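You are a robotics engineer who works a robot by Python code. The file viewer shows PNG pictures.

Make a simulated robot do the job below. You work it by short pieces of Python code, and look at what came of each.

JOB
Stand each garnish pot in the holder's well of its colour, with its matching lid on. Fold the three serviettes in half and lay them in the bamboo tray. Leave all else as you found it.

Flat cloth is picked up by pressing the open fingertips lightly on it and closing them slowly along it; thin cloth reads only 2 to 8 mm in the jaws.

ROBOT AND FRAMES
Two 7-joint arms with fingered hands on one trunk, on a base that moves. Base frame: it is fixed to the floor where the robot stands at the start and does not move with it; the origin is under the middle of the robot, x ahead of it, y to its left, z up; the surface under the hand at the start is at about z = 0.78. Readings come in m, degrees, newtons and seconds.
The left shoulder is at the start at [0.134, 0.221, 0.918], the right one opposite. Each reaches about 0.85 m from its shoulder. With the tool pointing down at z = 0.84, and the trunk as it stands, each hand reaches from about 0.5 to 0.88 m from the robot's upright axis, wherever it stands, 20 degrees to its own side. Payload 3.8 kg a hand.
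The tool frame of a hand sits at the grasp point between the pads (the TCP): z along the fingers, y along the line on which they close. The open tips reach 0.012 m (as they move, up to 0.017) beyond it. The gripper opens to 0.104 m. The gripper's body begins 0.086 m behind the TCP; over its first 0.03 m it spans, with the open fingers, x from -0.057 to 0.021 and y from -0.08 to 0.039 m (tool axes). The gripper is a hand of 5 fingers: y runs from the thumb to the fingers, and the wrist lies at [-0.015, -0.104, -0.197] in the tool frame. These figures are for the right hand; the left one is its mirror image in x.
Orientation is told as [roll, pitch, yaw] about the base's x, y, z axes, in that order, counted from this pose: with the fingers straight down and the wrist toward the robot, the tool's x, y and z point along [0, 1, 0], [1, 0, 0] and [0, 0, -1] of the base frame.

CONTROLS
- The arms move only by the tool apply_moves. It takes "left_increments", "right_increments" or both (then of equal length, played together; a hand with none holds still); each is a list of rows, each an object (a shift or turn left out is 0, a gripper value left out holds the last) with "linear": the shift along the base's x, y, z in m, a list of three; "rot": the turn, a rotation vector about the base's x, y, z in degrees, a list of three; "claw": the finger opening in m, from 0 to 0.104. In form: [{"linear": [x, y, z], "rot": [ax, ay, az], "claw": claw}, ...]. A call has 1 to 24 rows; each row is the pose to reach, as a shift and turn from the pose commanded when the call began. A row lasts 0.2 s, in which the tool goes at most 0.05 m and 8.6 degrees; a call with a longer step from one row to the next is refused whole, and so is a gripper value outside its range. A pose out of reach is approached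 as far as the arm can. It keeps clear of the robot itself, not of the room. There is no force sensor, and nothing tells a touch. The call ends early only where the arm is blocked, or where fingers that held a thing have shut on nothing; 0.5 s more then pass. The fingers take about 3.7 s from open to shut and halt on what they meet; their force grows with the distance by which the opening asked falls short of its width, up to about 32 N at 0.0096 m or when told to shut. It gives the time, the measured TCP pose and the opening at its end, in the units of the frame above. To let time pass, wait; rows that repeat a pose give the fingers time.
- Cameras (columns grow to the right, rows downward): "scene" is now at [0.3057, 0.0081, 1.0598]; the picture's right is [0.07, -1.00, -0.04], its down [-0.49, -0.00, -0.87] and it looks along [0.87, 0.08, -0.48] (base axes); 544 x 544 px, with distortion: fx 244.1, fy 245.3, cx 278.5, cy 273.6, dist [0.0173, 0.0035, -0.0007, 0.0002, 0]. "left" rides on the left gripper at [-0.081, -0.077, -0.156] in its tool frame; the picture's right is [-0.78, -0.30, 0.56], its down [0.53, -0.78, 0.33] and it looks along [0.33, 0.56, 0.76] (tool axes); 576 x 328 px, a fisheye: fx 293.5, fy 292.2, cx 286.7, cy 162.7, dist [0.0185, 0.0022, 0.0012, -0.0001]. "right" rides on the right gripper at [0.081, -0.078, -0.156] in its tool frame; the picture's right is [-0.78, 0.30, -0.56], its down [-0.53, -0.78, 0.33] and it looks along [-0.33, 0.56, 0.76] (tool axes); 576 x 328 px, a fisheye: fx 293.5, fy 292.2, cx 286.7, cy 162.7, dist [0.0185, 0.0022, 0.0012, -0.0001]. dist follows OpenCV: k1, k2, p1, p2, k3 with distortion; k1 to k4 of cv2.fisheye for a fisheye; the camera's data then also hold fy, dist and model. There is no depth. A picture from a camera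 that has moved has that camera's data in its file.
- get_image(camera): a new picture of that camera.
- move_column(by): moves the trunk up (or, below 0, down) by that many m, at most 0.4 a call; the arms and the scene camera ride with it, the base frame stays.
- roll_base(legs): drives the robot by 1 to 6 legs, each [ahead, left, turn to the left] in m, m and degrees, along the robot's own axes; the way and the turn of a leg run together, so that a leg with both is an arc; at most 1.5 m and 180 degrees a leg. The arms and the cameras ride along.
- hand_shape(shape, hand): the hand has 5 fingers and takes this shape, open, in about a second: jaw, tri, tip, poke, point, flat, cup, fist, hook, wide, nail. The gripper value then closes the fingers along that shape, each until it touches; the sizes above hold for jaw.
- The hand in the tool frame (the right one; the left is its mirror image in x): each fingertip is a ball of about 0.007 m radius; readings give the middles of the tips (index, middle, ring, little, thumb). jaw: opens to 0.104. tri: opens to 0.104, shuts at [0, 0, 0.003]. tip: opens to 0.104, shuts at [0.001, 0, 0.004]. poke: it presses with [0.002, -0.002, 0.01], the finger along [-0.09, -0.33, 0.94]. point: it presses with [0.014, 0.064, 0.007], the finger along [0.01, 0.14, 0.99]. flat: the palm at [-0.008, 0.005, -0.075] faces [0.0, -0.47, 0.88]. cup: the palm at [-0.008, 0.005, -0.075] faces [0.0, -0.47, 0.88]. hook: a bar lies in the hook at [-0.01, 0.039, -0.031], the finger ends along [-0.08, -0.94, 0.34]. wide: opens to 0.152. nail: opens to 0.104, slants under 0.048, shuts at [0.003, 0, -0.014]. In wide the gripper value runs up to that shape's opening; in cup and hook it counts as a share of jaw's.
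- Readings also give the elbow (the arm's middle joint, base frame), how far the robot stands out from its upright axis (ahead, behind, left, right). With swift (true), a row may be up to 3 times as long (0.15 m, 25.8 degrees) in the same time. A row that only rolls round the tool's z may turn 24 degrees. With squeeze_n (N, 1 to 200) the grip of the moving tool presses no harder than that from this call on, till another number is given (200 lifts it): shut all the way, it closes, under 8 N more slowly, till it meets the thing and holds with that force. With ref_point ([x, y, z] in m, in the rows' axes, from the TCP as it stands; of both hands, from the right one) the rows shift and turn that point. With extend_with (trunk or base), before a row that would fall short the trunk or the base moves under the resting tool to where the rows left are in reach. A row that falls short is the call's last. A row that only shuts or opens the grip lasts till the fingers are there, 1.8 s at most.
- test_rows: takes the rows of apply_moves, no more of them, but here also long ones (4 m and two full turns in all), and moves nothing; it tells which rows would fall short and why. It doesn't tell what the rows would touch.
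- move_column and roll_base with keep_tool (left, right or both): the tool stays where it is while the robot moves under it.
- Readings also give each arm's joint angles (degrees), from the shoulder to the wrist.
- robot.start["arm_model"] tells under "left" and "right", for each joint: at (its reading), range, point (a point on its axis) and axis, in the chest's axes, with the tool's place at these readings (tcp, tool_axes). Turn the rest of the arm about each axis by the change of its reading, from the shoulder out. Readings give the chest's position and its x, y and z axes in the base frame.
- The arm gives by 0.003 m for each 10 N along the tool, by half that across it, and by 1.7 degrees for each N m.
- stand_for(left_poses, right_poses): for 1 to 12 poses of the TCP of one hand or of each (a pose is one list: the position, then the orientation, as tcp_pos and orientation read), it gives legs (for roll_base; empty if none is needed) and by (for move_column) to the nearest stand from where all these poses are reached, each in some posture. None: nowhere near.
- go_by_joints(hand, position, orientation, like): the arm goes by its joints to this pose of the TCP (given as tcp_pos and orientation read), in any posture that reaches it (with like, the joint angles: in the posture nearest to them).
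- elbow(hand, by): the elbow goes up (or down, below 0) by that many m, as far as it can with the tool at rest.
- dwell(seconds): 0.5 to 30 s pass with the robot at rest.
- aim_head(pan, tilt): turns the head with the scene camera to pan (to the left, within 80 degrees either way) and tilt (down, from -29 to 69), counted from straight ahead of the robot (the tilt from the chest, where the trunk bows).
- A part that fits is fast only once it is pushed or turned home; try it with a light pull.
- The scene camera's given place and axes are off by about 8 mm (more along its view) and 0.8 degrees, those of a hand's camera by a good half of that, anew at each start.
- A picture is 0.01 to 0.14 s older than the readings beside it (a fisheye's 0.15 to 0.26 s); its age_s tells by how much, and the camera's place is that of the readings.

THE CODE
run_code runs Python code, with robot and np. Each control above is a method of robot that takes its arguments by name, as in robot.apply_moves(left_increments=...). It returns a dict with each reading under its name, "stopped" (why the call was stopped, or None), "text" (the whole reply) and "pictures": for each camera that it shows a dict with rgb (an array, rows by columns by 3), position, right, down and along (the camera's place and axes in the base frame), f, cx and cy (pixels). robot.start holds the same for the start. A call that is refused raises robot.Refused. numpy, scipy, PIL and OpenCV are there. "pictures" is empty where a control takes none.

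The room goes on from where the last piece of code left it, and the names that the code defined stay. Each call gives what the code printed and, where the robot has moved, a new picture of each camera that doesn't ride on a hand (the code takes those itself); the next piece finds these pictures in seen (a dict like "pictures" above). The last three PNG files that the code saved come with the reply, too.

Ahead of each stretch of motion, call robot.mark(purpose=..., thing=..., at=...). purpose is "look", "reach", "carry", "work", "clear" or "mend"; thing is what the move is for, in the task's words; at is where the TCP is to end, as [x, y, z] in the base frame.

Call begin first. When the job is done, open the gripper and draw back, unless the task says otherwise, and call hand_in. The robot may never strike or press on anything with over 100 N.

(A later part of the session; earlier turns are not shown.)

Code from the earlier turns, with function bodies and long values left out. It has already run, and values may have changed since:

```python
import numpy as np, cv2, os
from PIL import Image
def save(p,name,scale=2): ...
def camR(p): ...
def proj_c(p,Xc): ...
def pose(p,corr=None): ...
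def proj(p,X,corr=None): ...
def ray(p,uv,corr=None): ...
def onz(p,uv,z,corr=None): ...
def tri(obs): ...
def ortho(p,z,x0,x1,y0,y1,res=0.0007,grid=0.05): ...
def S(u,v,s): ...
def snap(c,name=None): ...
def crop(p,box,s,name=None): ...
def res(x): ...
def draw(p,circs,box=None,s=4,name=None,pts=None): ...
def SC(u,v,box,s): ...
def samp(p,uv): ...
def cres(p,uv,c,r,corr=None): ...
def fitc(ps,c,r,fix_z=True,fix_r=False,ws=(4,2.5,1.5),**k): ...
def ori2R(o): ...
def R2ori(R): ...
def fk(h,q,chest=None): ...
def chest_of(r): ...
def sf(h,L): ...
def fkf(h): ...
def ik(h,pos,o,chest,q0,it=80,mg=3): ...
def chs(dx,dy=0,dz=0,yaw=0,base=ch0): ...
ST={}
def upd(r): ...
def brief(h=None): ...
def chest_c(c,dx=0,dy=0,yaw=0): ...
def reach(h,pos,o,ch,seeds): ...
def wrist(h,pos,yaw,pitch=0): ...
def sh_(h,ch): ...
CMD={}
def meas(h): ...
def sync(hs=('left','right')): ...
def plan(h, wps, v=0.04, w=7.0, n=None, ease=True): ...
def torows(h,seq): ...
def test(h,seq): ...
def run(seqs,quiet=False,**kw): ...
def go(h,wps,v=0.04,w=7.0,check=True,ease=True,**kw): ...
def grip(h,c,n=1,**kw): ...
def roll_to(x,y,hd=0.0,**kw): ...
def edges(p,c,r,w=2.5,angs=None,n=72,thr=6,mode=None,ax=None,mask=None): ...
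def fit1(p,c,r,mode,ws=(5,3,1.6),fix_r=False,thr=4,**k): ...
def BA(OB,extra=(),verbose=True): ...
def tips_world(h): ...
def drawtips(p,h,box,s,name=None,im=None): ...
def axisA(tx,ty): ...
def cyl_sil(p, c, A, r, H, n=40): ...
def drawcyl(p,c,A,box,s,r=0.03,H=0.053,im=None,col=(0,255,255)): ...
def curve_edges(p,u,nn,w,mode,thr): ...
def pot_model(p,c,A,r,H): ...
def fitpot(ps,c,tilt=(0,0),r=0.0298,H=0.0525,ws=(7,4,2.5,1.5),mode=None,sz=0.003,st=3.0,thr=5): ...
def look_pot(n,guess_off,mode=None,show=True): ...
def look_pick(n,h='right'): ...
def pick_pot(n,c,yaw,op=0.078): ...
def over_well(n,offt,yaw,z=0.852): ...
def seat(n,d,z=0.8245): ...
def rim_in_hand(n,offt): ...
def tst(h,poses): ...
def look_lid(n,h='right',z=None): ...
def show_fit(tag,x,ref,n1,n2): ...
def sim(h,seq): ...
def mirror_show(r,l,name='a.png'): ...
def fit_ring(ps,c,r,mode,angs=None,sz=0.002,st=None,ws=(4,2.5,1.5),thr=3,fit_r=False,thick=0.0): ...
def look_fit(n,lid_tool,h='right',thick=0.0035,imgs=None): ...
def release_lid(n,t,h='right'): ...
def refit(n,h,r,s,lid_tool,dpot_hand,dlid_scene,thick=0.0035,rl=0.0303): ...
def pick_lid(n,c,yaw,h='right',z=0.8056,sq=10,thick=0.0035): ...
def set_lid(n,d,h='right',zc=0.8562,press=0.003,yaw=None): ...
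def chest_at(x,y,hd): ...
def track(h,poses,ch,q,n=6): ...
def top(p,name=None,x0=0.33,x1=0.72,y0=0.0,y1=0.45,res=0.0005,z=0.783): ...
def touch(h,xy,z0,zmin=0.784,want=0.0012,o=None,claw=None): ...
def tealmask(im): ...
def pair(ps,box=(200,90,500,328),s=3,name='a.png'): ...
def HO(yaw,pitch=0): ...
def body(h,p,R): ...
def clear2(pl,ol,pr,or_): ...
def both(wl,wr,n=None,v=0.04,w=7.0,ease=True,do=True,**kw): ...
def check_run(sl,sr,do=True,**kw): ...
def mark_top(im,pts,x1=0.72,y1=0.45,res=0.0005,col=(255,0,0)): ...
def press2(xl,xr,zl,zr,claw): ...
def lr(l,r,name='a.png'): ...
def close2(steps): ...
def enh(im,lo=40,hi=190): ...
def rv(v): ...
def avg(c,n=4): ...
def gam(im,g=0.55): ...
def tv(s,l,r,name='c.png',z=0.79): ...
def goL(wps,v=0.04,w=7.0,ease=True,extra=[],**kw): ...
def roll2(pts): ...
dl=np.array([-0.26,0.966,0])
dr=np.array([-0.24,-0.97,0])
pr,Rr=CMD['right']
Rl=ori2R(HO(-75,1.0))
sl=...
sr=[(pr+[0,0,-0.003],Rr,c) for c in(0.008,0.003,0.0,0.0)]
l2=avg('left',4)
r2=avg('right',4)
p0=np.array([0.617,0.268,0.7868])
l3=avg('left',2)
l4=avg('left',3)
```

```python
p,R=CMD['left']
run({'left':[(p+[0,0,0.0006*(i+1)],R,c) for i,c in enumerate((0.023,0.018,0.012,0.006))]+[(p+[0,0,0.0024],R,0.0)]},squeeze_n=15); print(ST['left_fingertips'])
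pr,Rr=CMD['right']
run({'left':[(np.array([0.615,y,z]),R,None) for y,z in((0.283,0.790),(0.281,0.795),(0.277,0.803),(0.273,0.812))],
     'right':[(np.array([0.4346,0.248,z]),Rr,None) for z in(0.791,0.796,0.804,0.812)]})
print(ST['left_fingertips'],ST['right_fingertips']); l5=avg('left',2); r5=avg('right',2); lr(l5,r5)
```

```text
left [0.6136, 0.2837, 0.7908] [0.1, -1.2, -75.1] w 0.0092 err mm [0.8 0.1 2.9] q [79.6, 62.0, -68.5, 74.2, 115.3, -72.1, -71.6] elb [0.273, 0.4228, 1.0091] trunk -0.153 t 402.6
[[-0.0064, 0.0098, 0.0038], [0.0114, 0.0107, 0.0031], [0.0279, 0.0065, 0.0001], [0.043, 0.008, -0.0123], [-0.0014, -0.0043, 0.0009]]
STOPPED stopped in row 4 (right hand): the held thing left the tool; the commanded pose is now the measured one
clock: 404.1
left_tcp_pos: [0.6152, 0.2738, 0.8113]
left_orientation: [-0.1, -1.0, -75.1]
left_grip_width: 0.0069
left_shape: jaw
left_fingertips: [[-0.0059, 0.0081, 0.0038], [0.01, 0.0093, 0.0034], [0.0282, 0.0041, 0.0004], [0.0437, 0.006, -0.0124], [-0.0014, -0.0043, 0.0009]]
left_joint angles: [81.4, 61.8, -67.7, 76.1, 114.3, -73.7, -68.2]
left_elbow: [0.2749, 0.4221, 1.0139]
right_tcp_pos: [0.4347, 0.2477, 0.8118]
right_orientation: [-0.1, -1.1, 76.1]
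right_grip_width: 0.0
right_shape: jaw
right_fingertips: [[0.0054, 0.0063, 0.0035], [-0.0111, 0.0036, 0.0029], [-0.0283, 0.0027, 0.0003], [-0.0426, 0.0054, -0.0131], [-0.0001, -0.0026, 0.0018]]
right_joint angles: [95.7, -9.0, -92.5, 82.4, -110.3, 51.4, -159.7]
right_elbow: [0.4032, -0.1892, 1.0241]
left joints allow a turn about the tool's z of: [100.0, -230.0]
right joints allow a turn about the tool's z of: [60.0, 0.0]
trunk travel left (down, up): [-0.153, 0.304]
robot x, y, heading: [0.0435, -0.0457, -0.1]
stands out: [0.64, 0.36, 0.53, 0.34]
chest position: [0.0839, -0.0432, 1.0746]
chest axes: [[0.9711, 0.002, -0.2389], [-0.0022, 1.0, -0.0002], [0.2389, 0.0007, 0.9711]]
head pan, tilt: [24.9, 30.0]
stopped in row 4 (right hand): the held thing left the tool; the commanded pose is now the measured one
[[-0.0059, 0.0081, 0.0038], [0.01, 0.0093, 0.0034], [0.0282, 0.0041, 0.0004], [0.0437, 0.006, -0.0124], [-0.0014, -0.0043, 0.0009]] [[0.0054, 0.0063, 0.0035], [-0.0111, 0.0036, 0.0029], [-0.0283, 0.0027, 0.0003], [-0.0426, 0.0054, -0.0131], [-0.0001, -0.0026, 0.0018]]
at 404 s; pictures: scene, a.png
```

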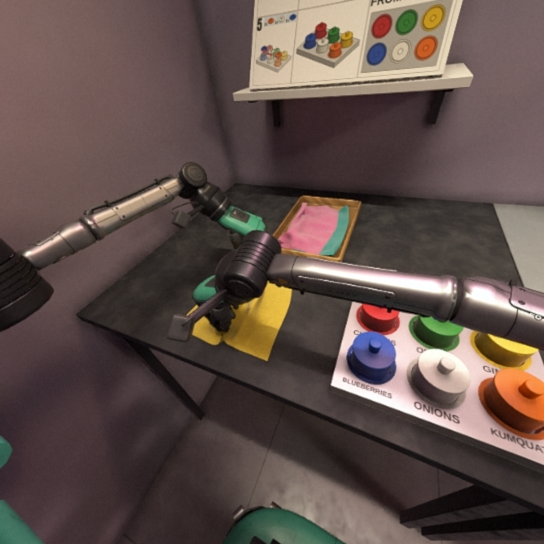

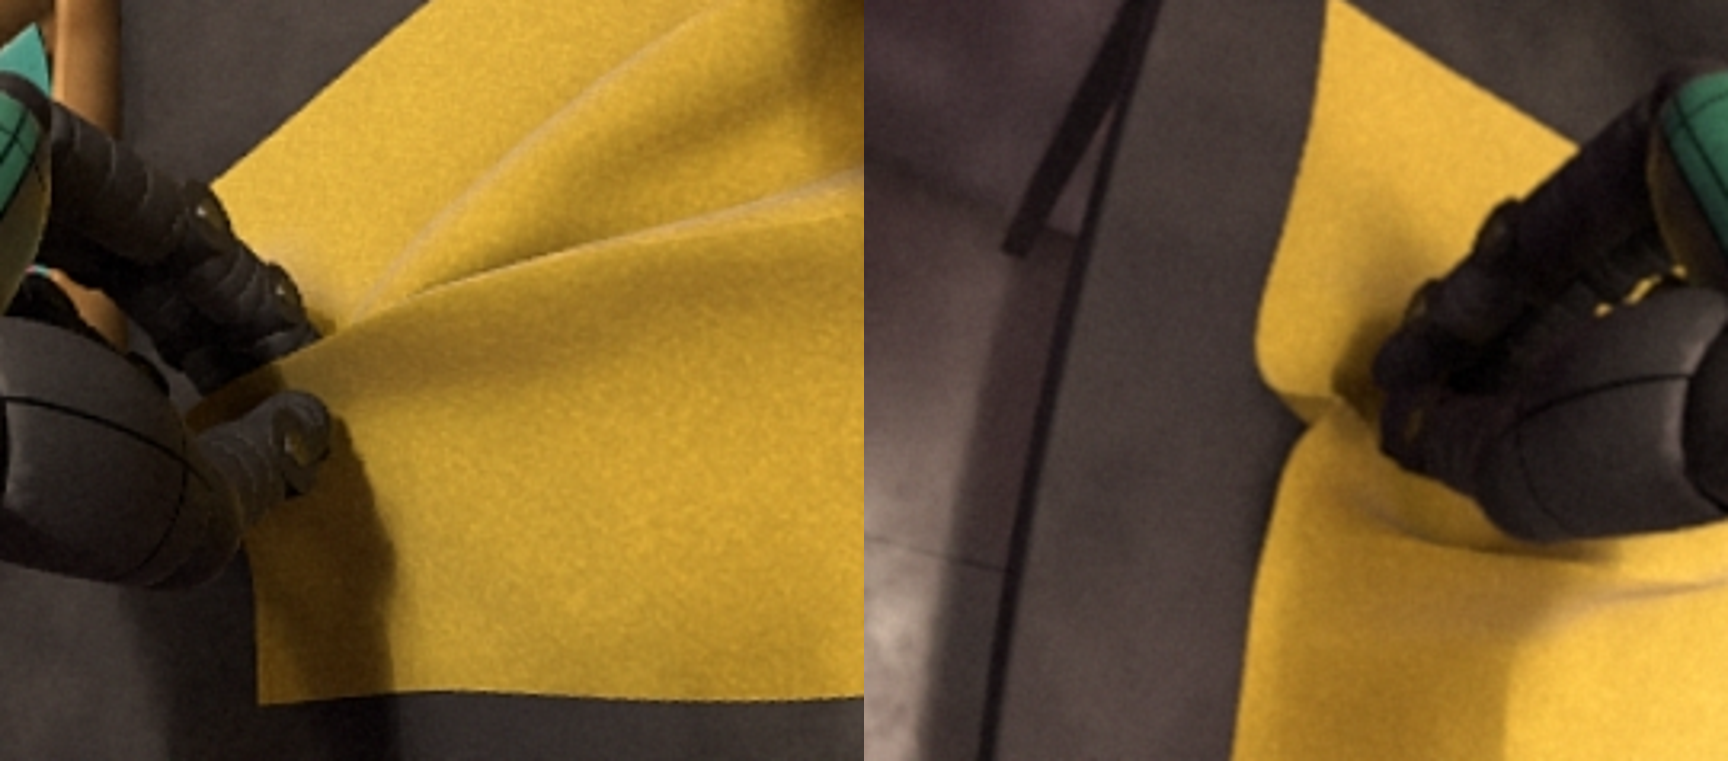

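```python
robot.mark(purpose='mend',thing='yellow serviette',at=[0.435,0.25,0.789])
sync(); grip('right',0.045); print(ST['right_fingertips'])
r6=avg('right',6); s=avg('scene',3); l6=avg('left',2)
Image.fromarray(gam(crop(r6,(200,110,380,300),6),0.7)).save('a.png'); Image.fromarray(np.hstack([mark_top(top(r6,z=0.781),tips_world('right')),top(s)])).save('b.png'); Image.fromarray(top(l6,z=0.778)).save('c.png')
```

```text
right [0.4346, 0.2478, 0.8115] [-0.1, -1.1, 76.1] w 0.0435 err mm [-0.1  0.1 -0.3] q [95.7, -9.0, -92.5, 82.4, -110.3, 51.3, -159.7] elb [0.4032, -0.1892, 1.0241] trunk -0.153 t 405.2
[[0.0053, 0.0299, 0.0043], [-0.0109, 0.0299, 0.0042], [-0.0275, 0.0307, -0.0005], [-0.043, 0.0322, -0.0124], [0.0003, -0.0307, 0.0031]]
at 405 s; pictures: scene, a.png, b.png, c.png
```

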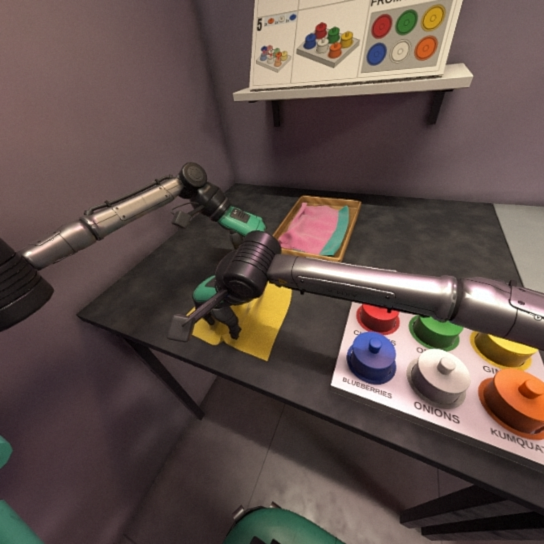

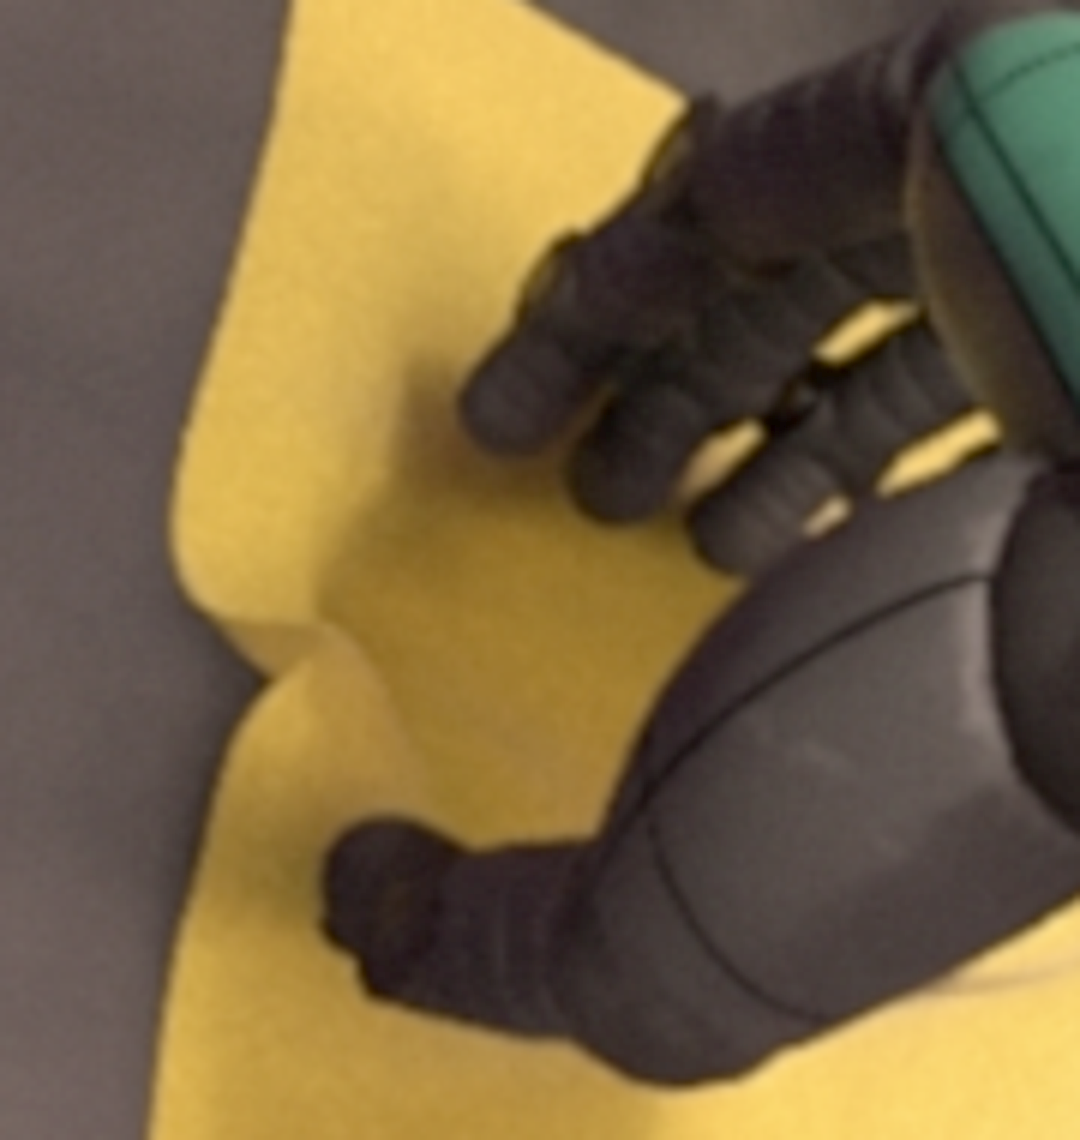

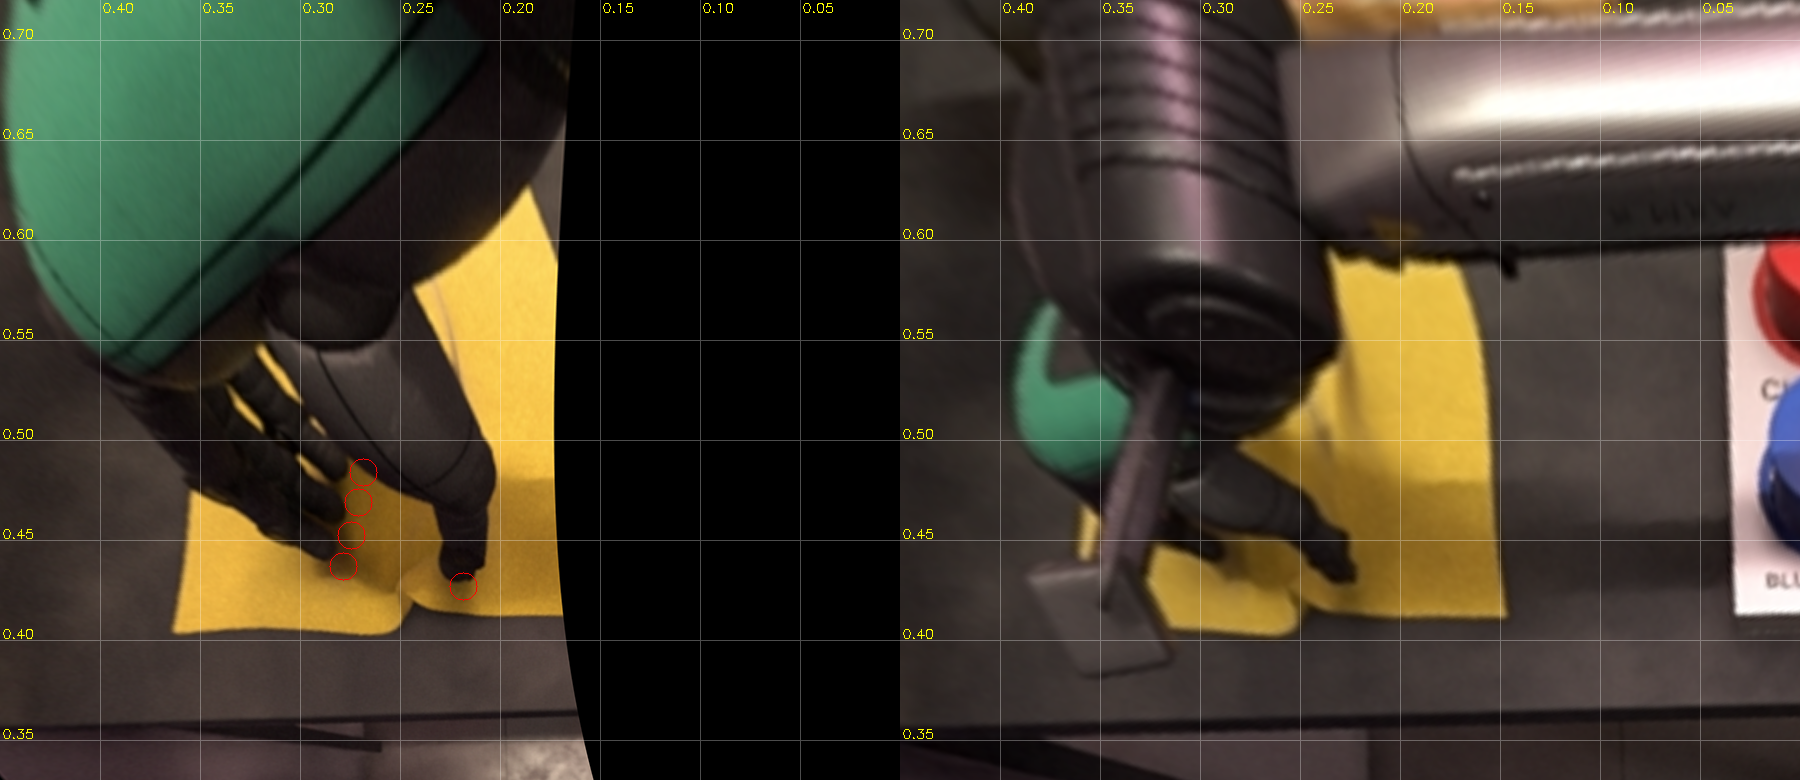

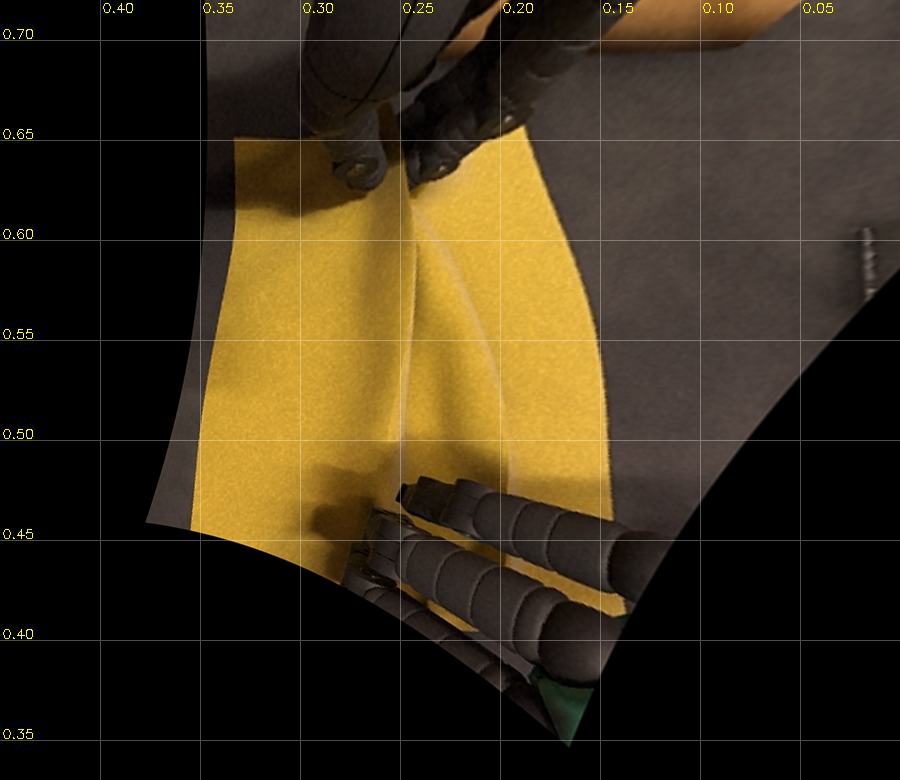

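```python
Rr=ori2R(HO(76,0.2)); p0=np.array([0.438,0.248,0.7885])
run({'right':[(p0+[0,0,dz],Rr,0.052) for dz in(0.016,0.007,0)]},quiet=True); print(ST['right_tcp_pos'],ST['right_orientation']); r3=avg('right',2)
run({'right':[(p0+dr*0.0018*(i+1)+[0,0,-0.00015*(i+1)],Rr,0.052-0.0042*(i+1)) for i in range(7)]},squeeze_n=15)
print(ST['right_fingertips']); r4=avg('right',3); Image.fromarray(np.hstack([gam(crop(x,(210,130,360,290),5.5),0.7) for x in(r3,r4)])).save('a.png')
```

```text
[0.4375, 0.2488, 0.7925] [0.0, -0.3, 76.1]
right [0.4348, 0.2384, 0.7915] [-0.2, -1.1, 76.2] w 0.0226 err mm [-0.2  2.6  4. ] q [94.2, -7.3, -94.4, 83.7, -111.8, 49.5, -159.4] elb [0.4038, -0.1981, 1.0159] trunk -0.153 t 409.1
[[0.0061, 0.0125, 0.0026], [-0.0116, 0.0205, 0.0037], [-0.0272, 0.0144, 0.0002], [-0.0418, 0.0162, -0.0119], [0.0011, -0.0093, 0.0001]]
at 409 s; pictures: scene, a.png
```

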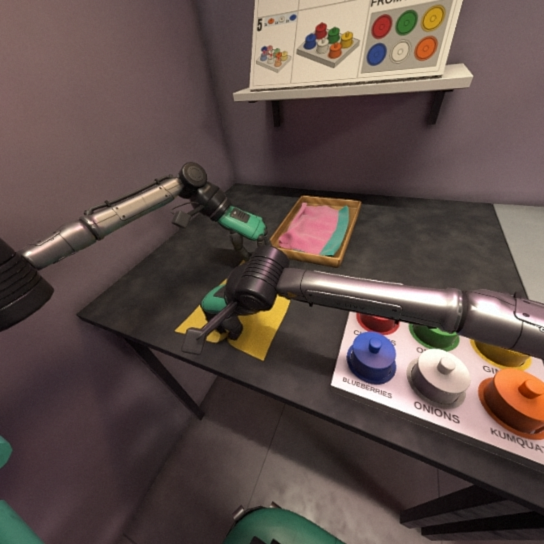

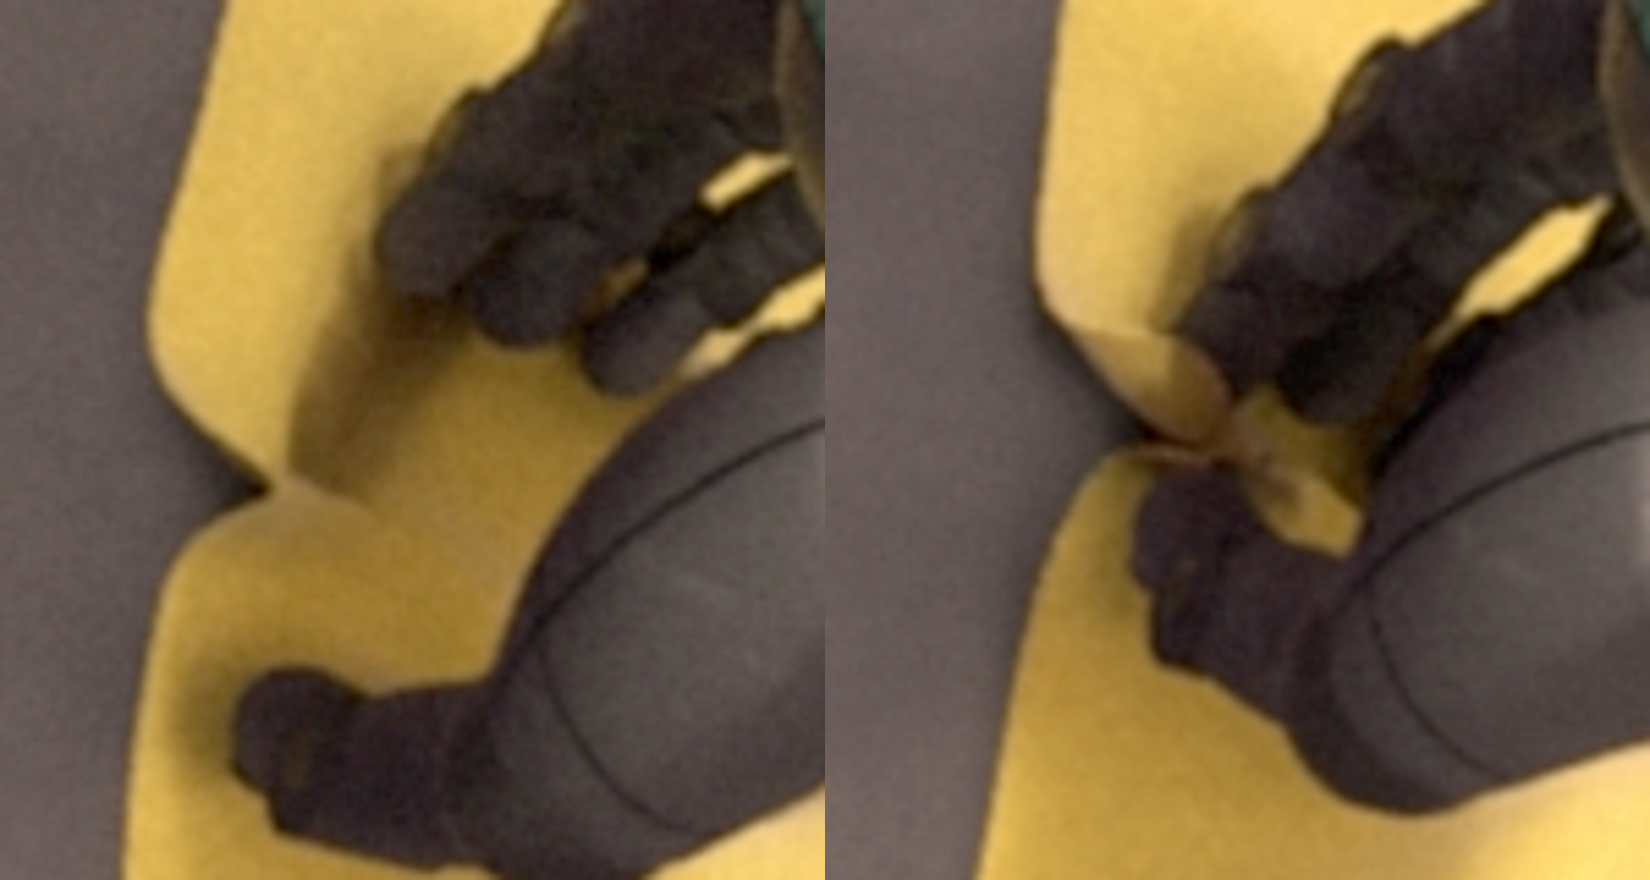

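```python
p,R=CMD['right']
run({'right':[(p+[0,0,0.0006*(i+1)],R,c) for i,c in enumerate((0.017,0.012,0.006))]+[(p+[0,0,0.0018],R,0.0)]},squeeze_n=15); print(ST['right_fingertips'])
robot.mark(purpose='work',thing='yellow serviette',at=[0.435,0.245,0.812])
run({'right':[(np.array([0.435,y,z]),R,None) for y,z in((0.237,0.792),(0.239,0.797),(0.242,0.805),(0.245,0.812))]})
print(ST['right_fingertips']); l5=avg('left',2); r5=avg('right',2); lr(l5,r5)
```

```text
right [0.4347, 0.2367, 0.7913] [0.0, -0.7, 76.1] w 0.0117 err mm [-0.3  0.9  2. ] q [94.3, -7.2, -94.4, 83.6, -111.5, 49.8, -159.5] elb [0.4038, -0.1981, 1.0159] trunk -0.153 t 410.4
[[0.0046, 0.0095, 0.003], [-0.0104, 0.0114, 0.0023], [-0.0273, 0.0093, 0.0008], [-0.0431, 0.0107, -0.0126], [0.0014, -0.0045, 0.0003]]
right [0.4348, 0.2451, 0.8122] [0.0, -0.4, 76.1] w 0.0079 err mm [-0.2  0.1  0.2] q [96.2, -8.8, -92.6, 82.4, -109.3, 51.9, -160.0] elb [0.4038, -0.1901, 1.026] trunk -0.153 t 411.6
[[0.0057, 0.0115, 0.0039], [-0.0111, 0.0094, 0.0031], [-0.0265, 0.0062, 0.0], [-0.0433, 0.008, -0.0114], [0.0014, -0.0045, 0.0003]]
at 412 s; pictures: scene, a.png
```

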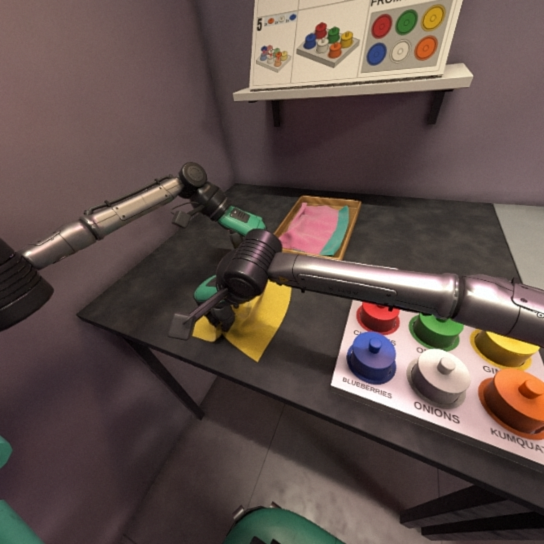

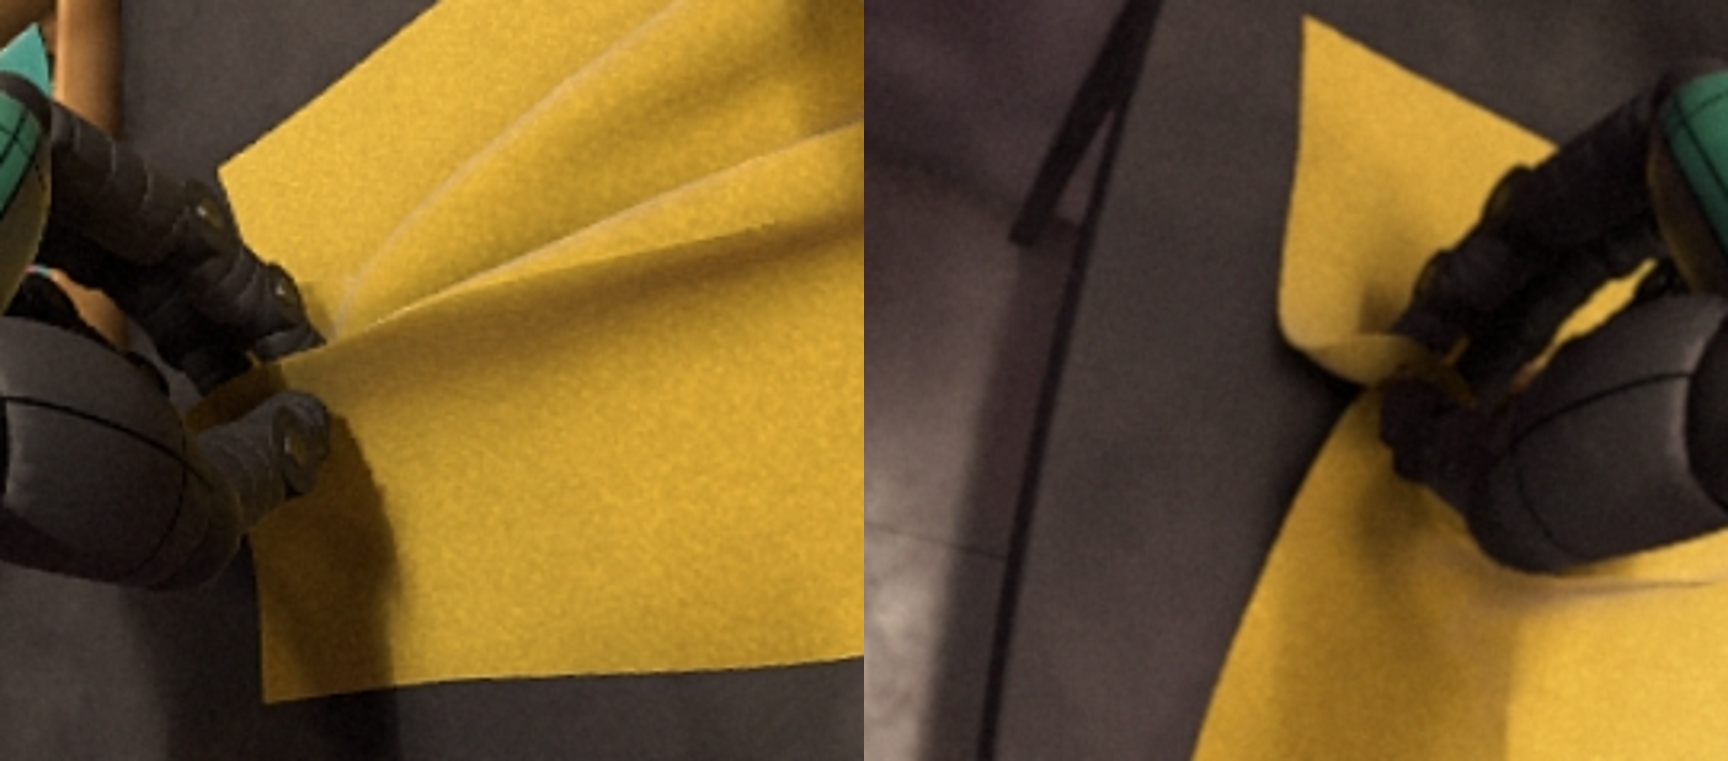

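```python
sync()
robot.mark(purpose='work',thing='yellow serviette',at=[0.514,0.19,0.94])
both([([0.620,0.266,0.865],HO(-75),None,0.014),([0.630,0.252,0.922],HO(-71),None,0.016),([0.701,0.19,0.94],HO(-58,8),None,0.025)],
     [([0.436,0.249,0.865],HO(76),None,0.014),([0.444,0.248,0.922],HO(71),None,0.016),([0.514,0.191,0.94],HO(55,4),None,0.025)],w=5)
l=avg('left',2); r=avg('right',2); s=avg('scene',2)
Image.fromarray(np.vstack([np.array(crop(l,(0,0,576,328),2)),np.array(crop(r,(0,0,576,328),2))])).save('b.png'); crop(s,(170,170,420,390),4,'a.png')
```

```text
rows 13 hand gap, shelf gap [0.029 0.154] elbow y 0.426 ['every row is in reach']
left [0.701, 0.1895, 0.9401] [0.0, -8.0, -58.1] w 0.0068 err mm [ 0.  -0.5  0.1] q [94.6, 49.0, -65.3, 70.1, 107.0, -69.6, -41.5] elb [0.332, 0.3811, 1.0451] trunk -0.153 t 414.9
right [0.5141, 0.1916, 0.9398] [-0.1, -3.7, 55.1] w 0.0079 err mm [ 0.1  0.6 -0.2] q [114.3, 0.8, -89.9, 87.0, -103.4, 57.0, -141.6] elb [0.4098, -0.238, 1.12] trunk -0.153 t 414.9
at 416 s; pictures: scene, b.png, a.png
```

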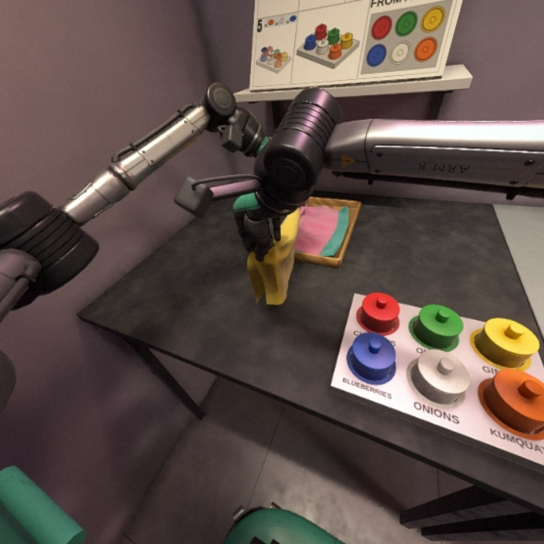

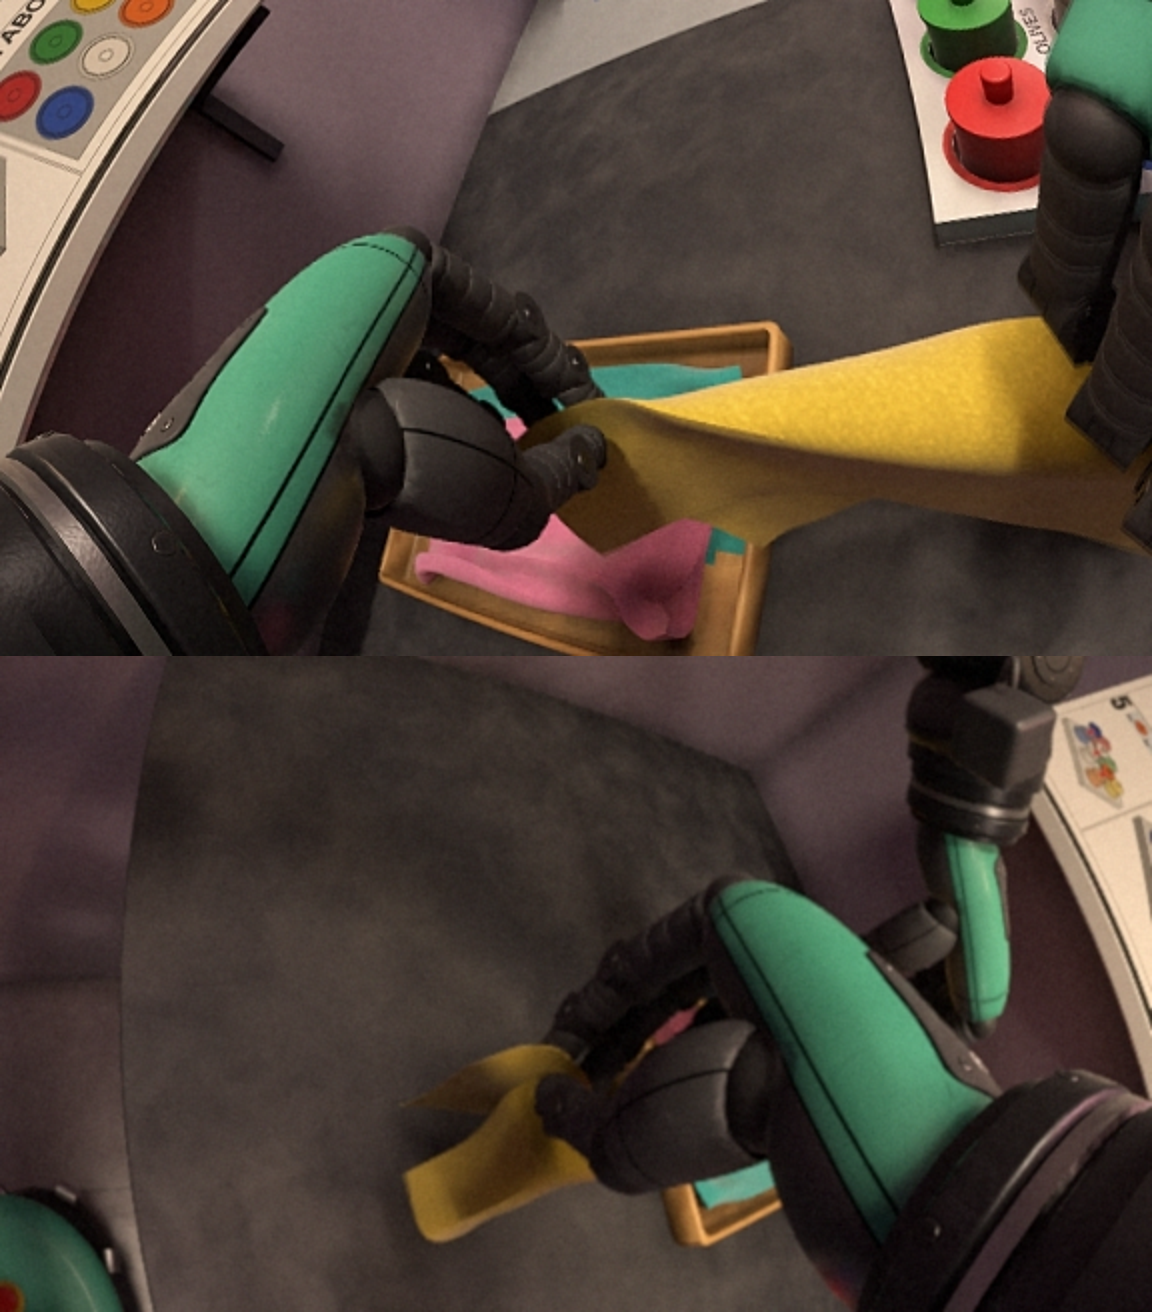

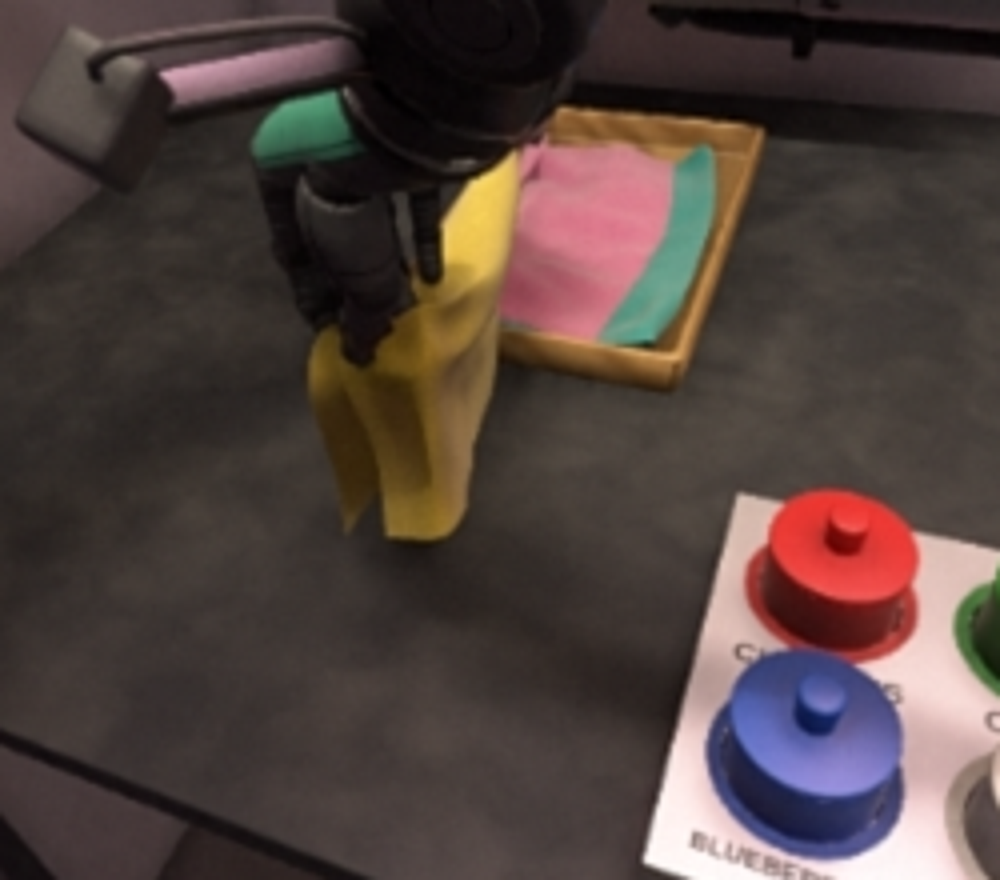

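```python
print(tri([(s,(170+345/4,170+533/4)),(r,(200,225))]),tri([(s,(170+386/4,170+538/4)),(r,(202,261))]),tri([(s,(170+450/4,170+538/4)),(r,(217,292.5))]))
robot.mark(purpose='carry',thing='yellow serviette',at=[0.675,0.277,0.94])
roll2([(0.12,0.042),(0.204,0.042)])
s=snap('scene'); l=snap('left'); r=snap('right'); crop(s,(200,170,450,400),4,'a.png')
Image.fromarray(np.hstack([ortho(s,0.808,0.62,1.05,0.03,0.40,0.0006),ortho(l,0.805,0.62,1.05,0.03,0.40,0.0006),ortho(r,0.808,0.62,1.05,0.03,0.40,0.0006)])).save('b.png')
```

```text
(array([0.5013, 0.2106, 0.8158]), [[0.2, -0.1], [-0.4, -0.2]]) (array([0.4849, 0.174 , 0.846 ]), [[0.5, -0.4], [-1.2, -0.6]]) (array([0.4914, 0.1445, 0.8502]), [[0.2, -0.2], [-0.6, -0.2]])
left [0.863, 0.2751, 0.9389] [0.0, -8.0, -58.4] w 0.0068 jaw q [94.5, 49.1, -65.3, 70.2, 107.0, -69.6, -41.6] elb [0.4939, 0.467, 1.0449]
right [0.6762, 0.2763, 0.9397] [-0.1, -3.6, 54.9] w 0.0078 jaw q [114.4, 0.9, -89.8, 87.2, -103.3, 57.0, -141.7] elb [0.5692, -0.153, 1.1199]
base [0.2013, 0.0447, 0.2] chest [0.2446, 0.0441, 1.0756] pitch 13.8 trunk [-0.153, 0.303] out [0.72, 0.36, 0.5, 0.34] t 418.8 stopped None
at 420 s; pictures: scene, a.png, b.png
```

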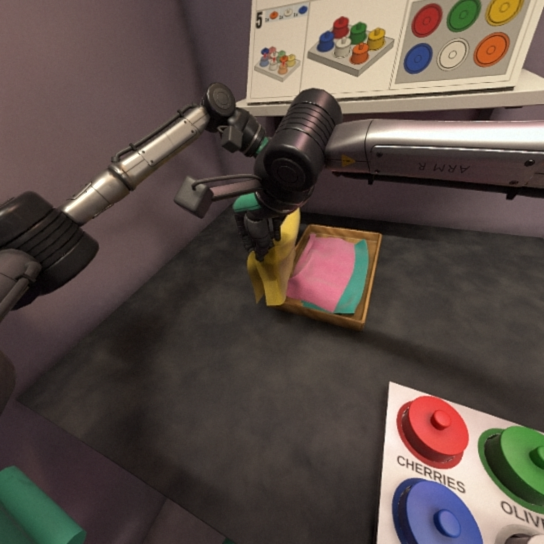

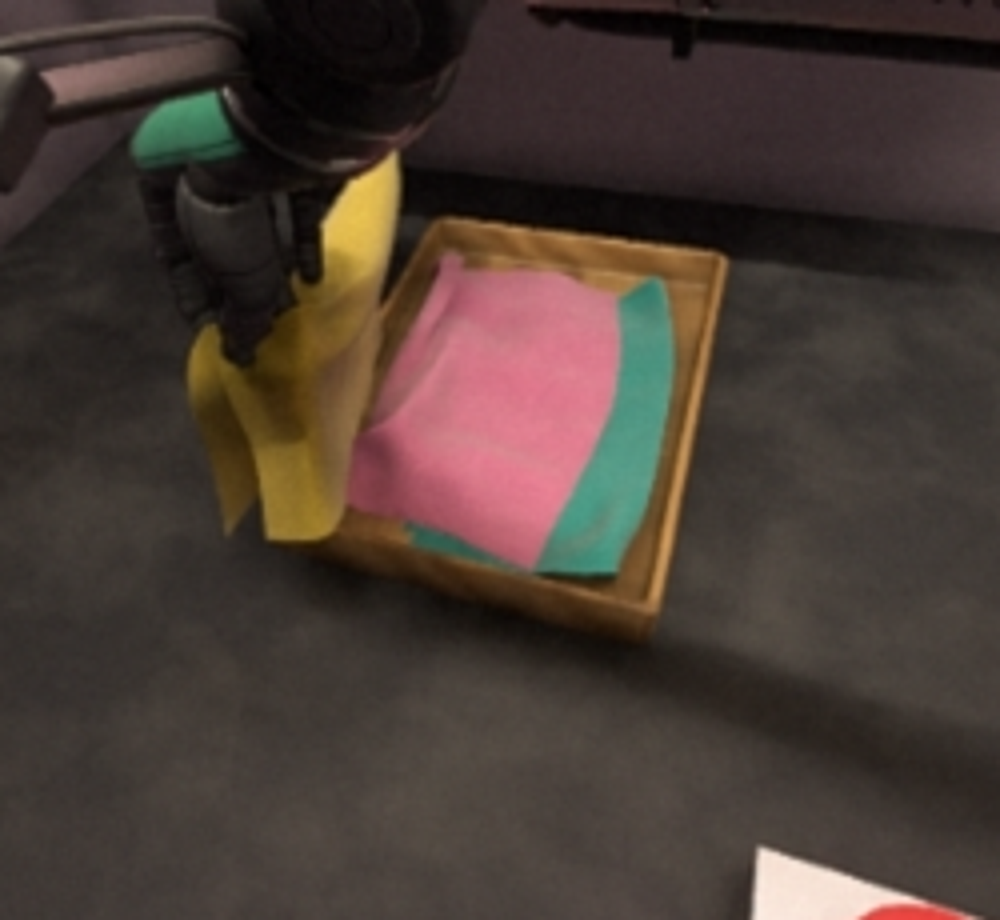

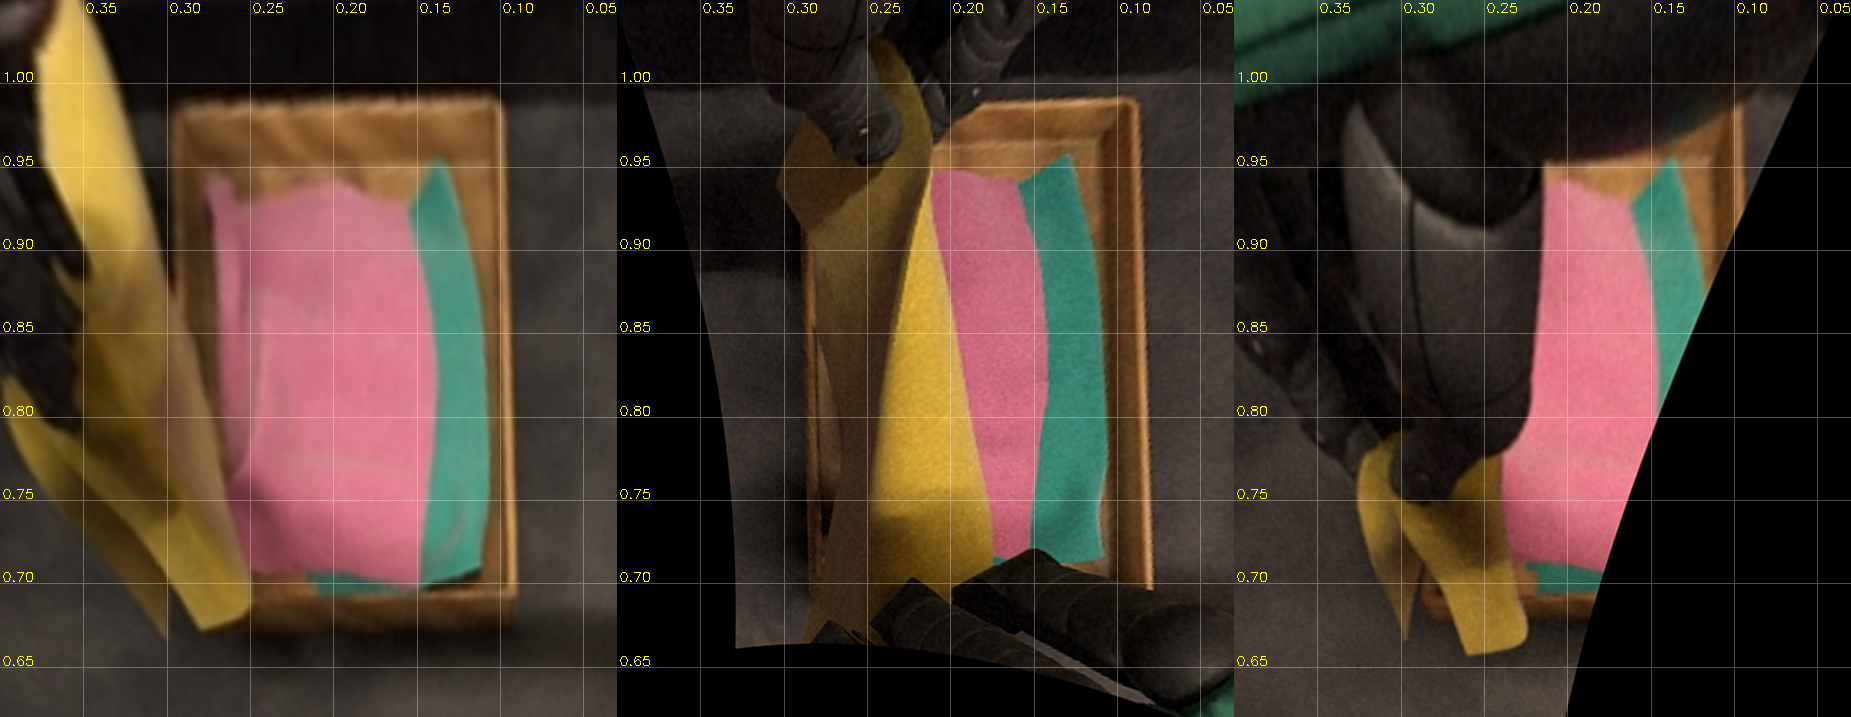

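```python
robot.mark(purpose='carry',thing='yellow serviette',at=[0.742,0.145,0.822])
both([([0.898,0.295,0.942],HO(-56,27),None,0.018),([0.928,0.302,0.928],HO(-55,35),None),([0.929,0.288,0.904],HO(-55,31),None,0.011),([0.929,0.225,0.868],HO(-55,24),None)],
     [([0.711,0.296,0.950],HO(55,15),None,0.018),([0.741,0.302,0.935],HO(55,20),None),([0.742,0.288,0.905],HO(55,18),None,0.011),([0.742,0.225,0.868],HO(55,15),None)],v=0.014,w=5)
s=snap('scene'); crop(s,(200,170,450,400),4,'a.png'); l=snap('left'); r=snap('right')
Image.fromarray(np.vstack([np.array(crop(l,(0,0,576,328),2)),np.array(crop(r,(0,0,576,328),2))])).save('b.png'); tv(s,l,r,z=0.805)
```

```text
rows 15 hand gap, shelf gap [0.015 0.022] elbow y 0.485 ['every row is in reach']
left [0.9288, 0.2249, 0.8684] [0.1, -24.1, -54.9] w 0.0068 err mm [-0.2 -0.1  0.4] q [82.7, 39.4, -60.6, 58.3, 115.2, -51.3, -56.6] elb [0.5141, 0.43, 0.992] trunk -0.153 t 423.1
right [0.7408, 0.2256, 0.8685] [-0.1, -15.2, 55.2] w 0.0078 err mm [-1.2  0.6  0.5] q [105.0, 14.3, -96.7, 93.1, -120.0, 37.9, -140.0] elb [0.5719, -0.2221, 1.068] trunk -0.153 t 423.1
at 423 s; pictures: scene, a.png, b.png, c.png
```

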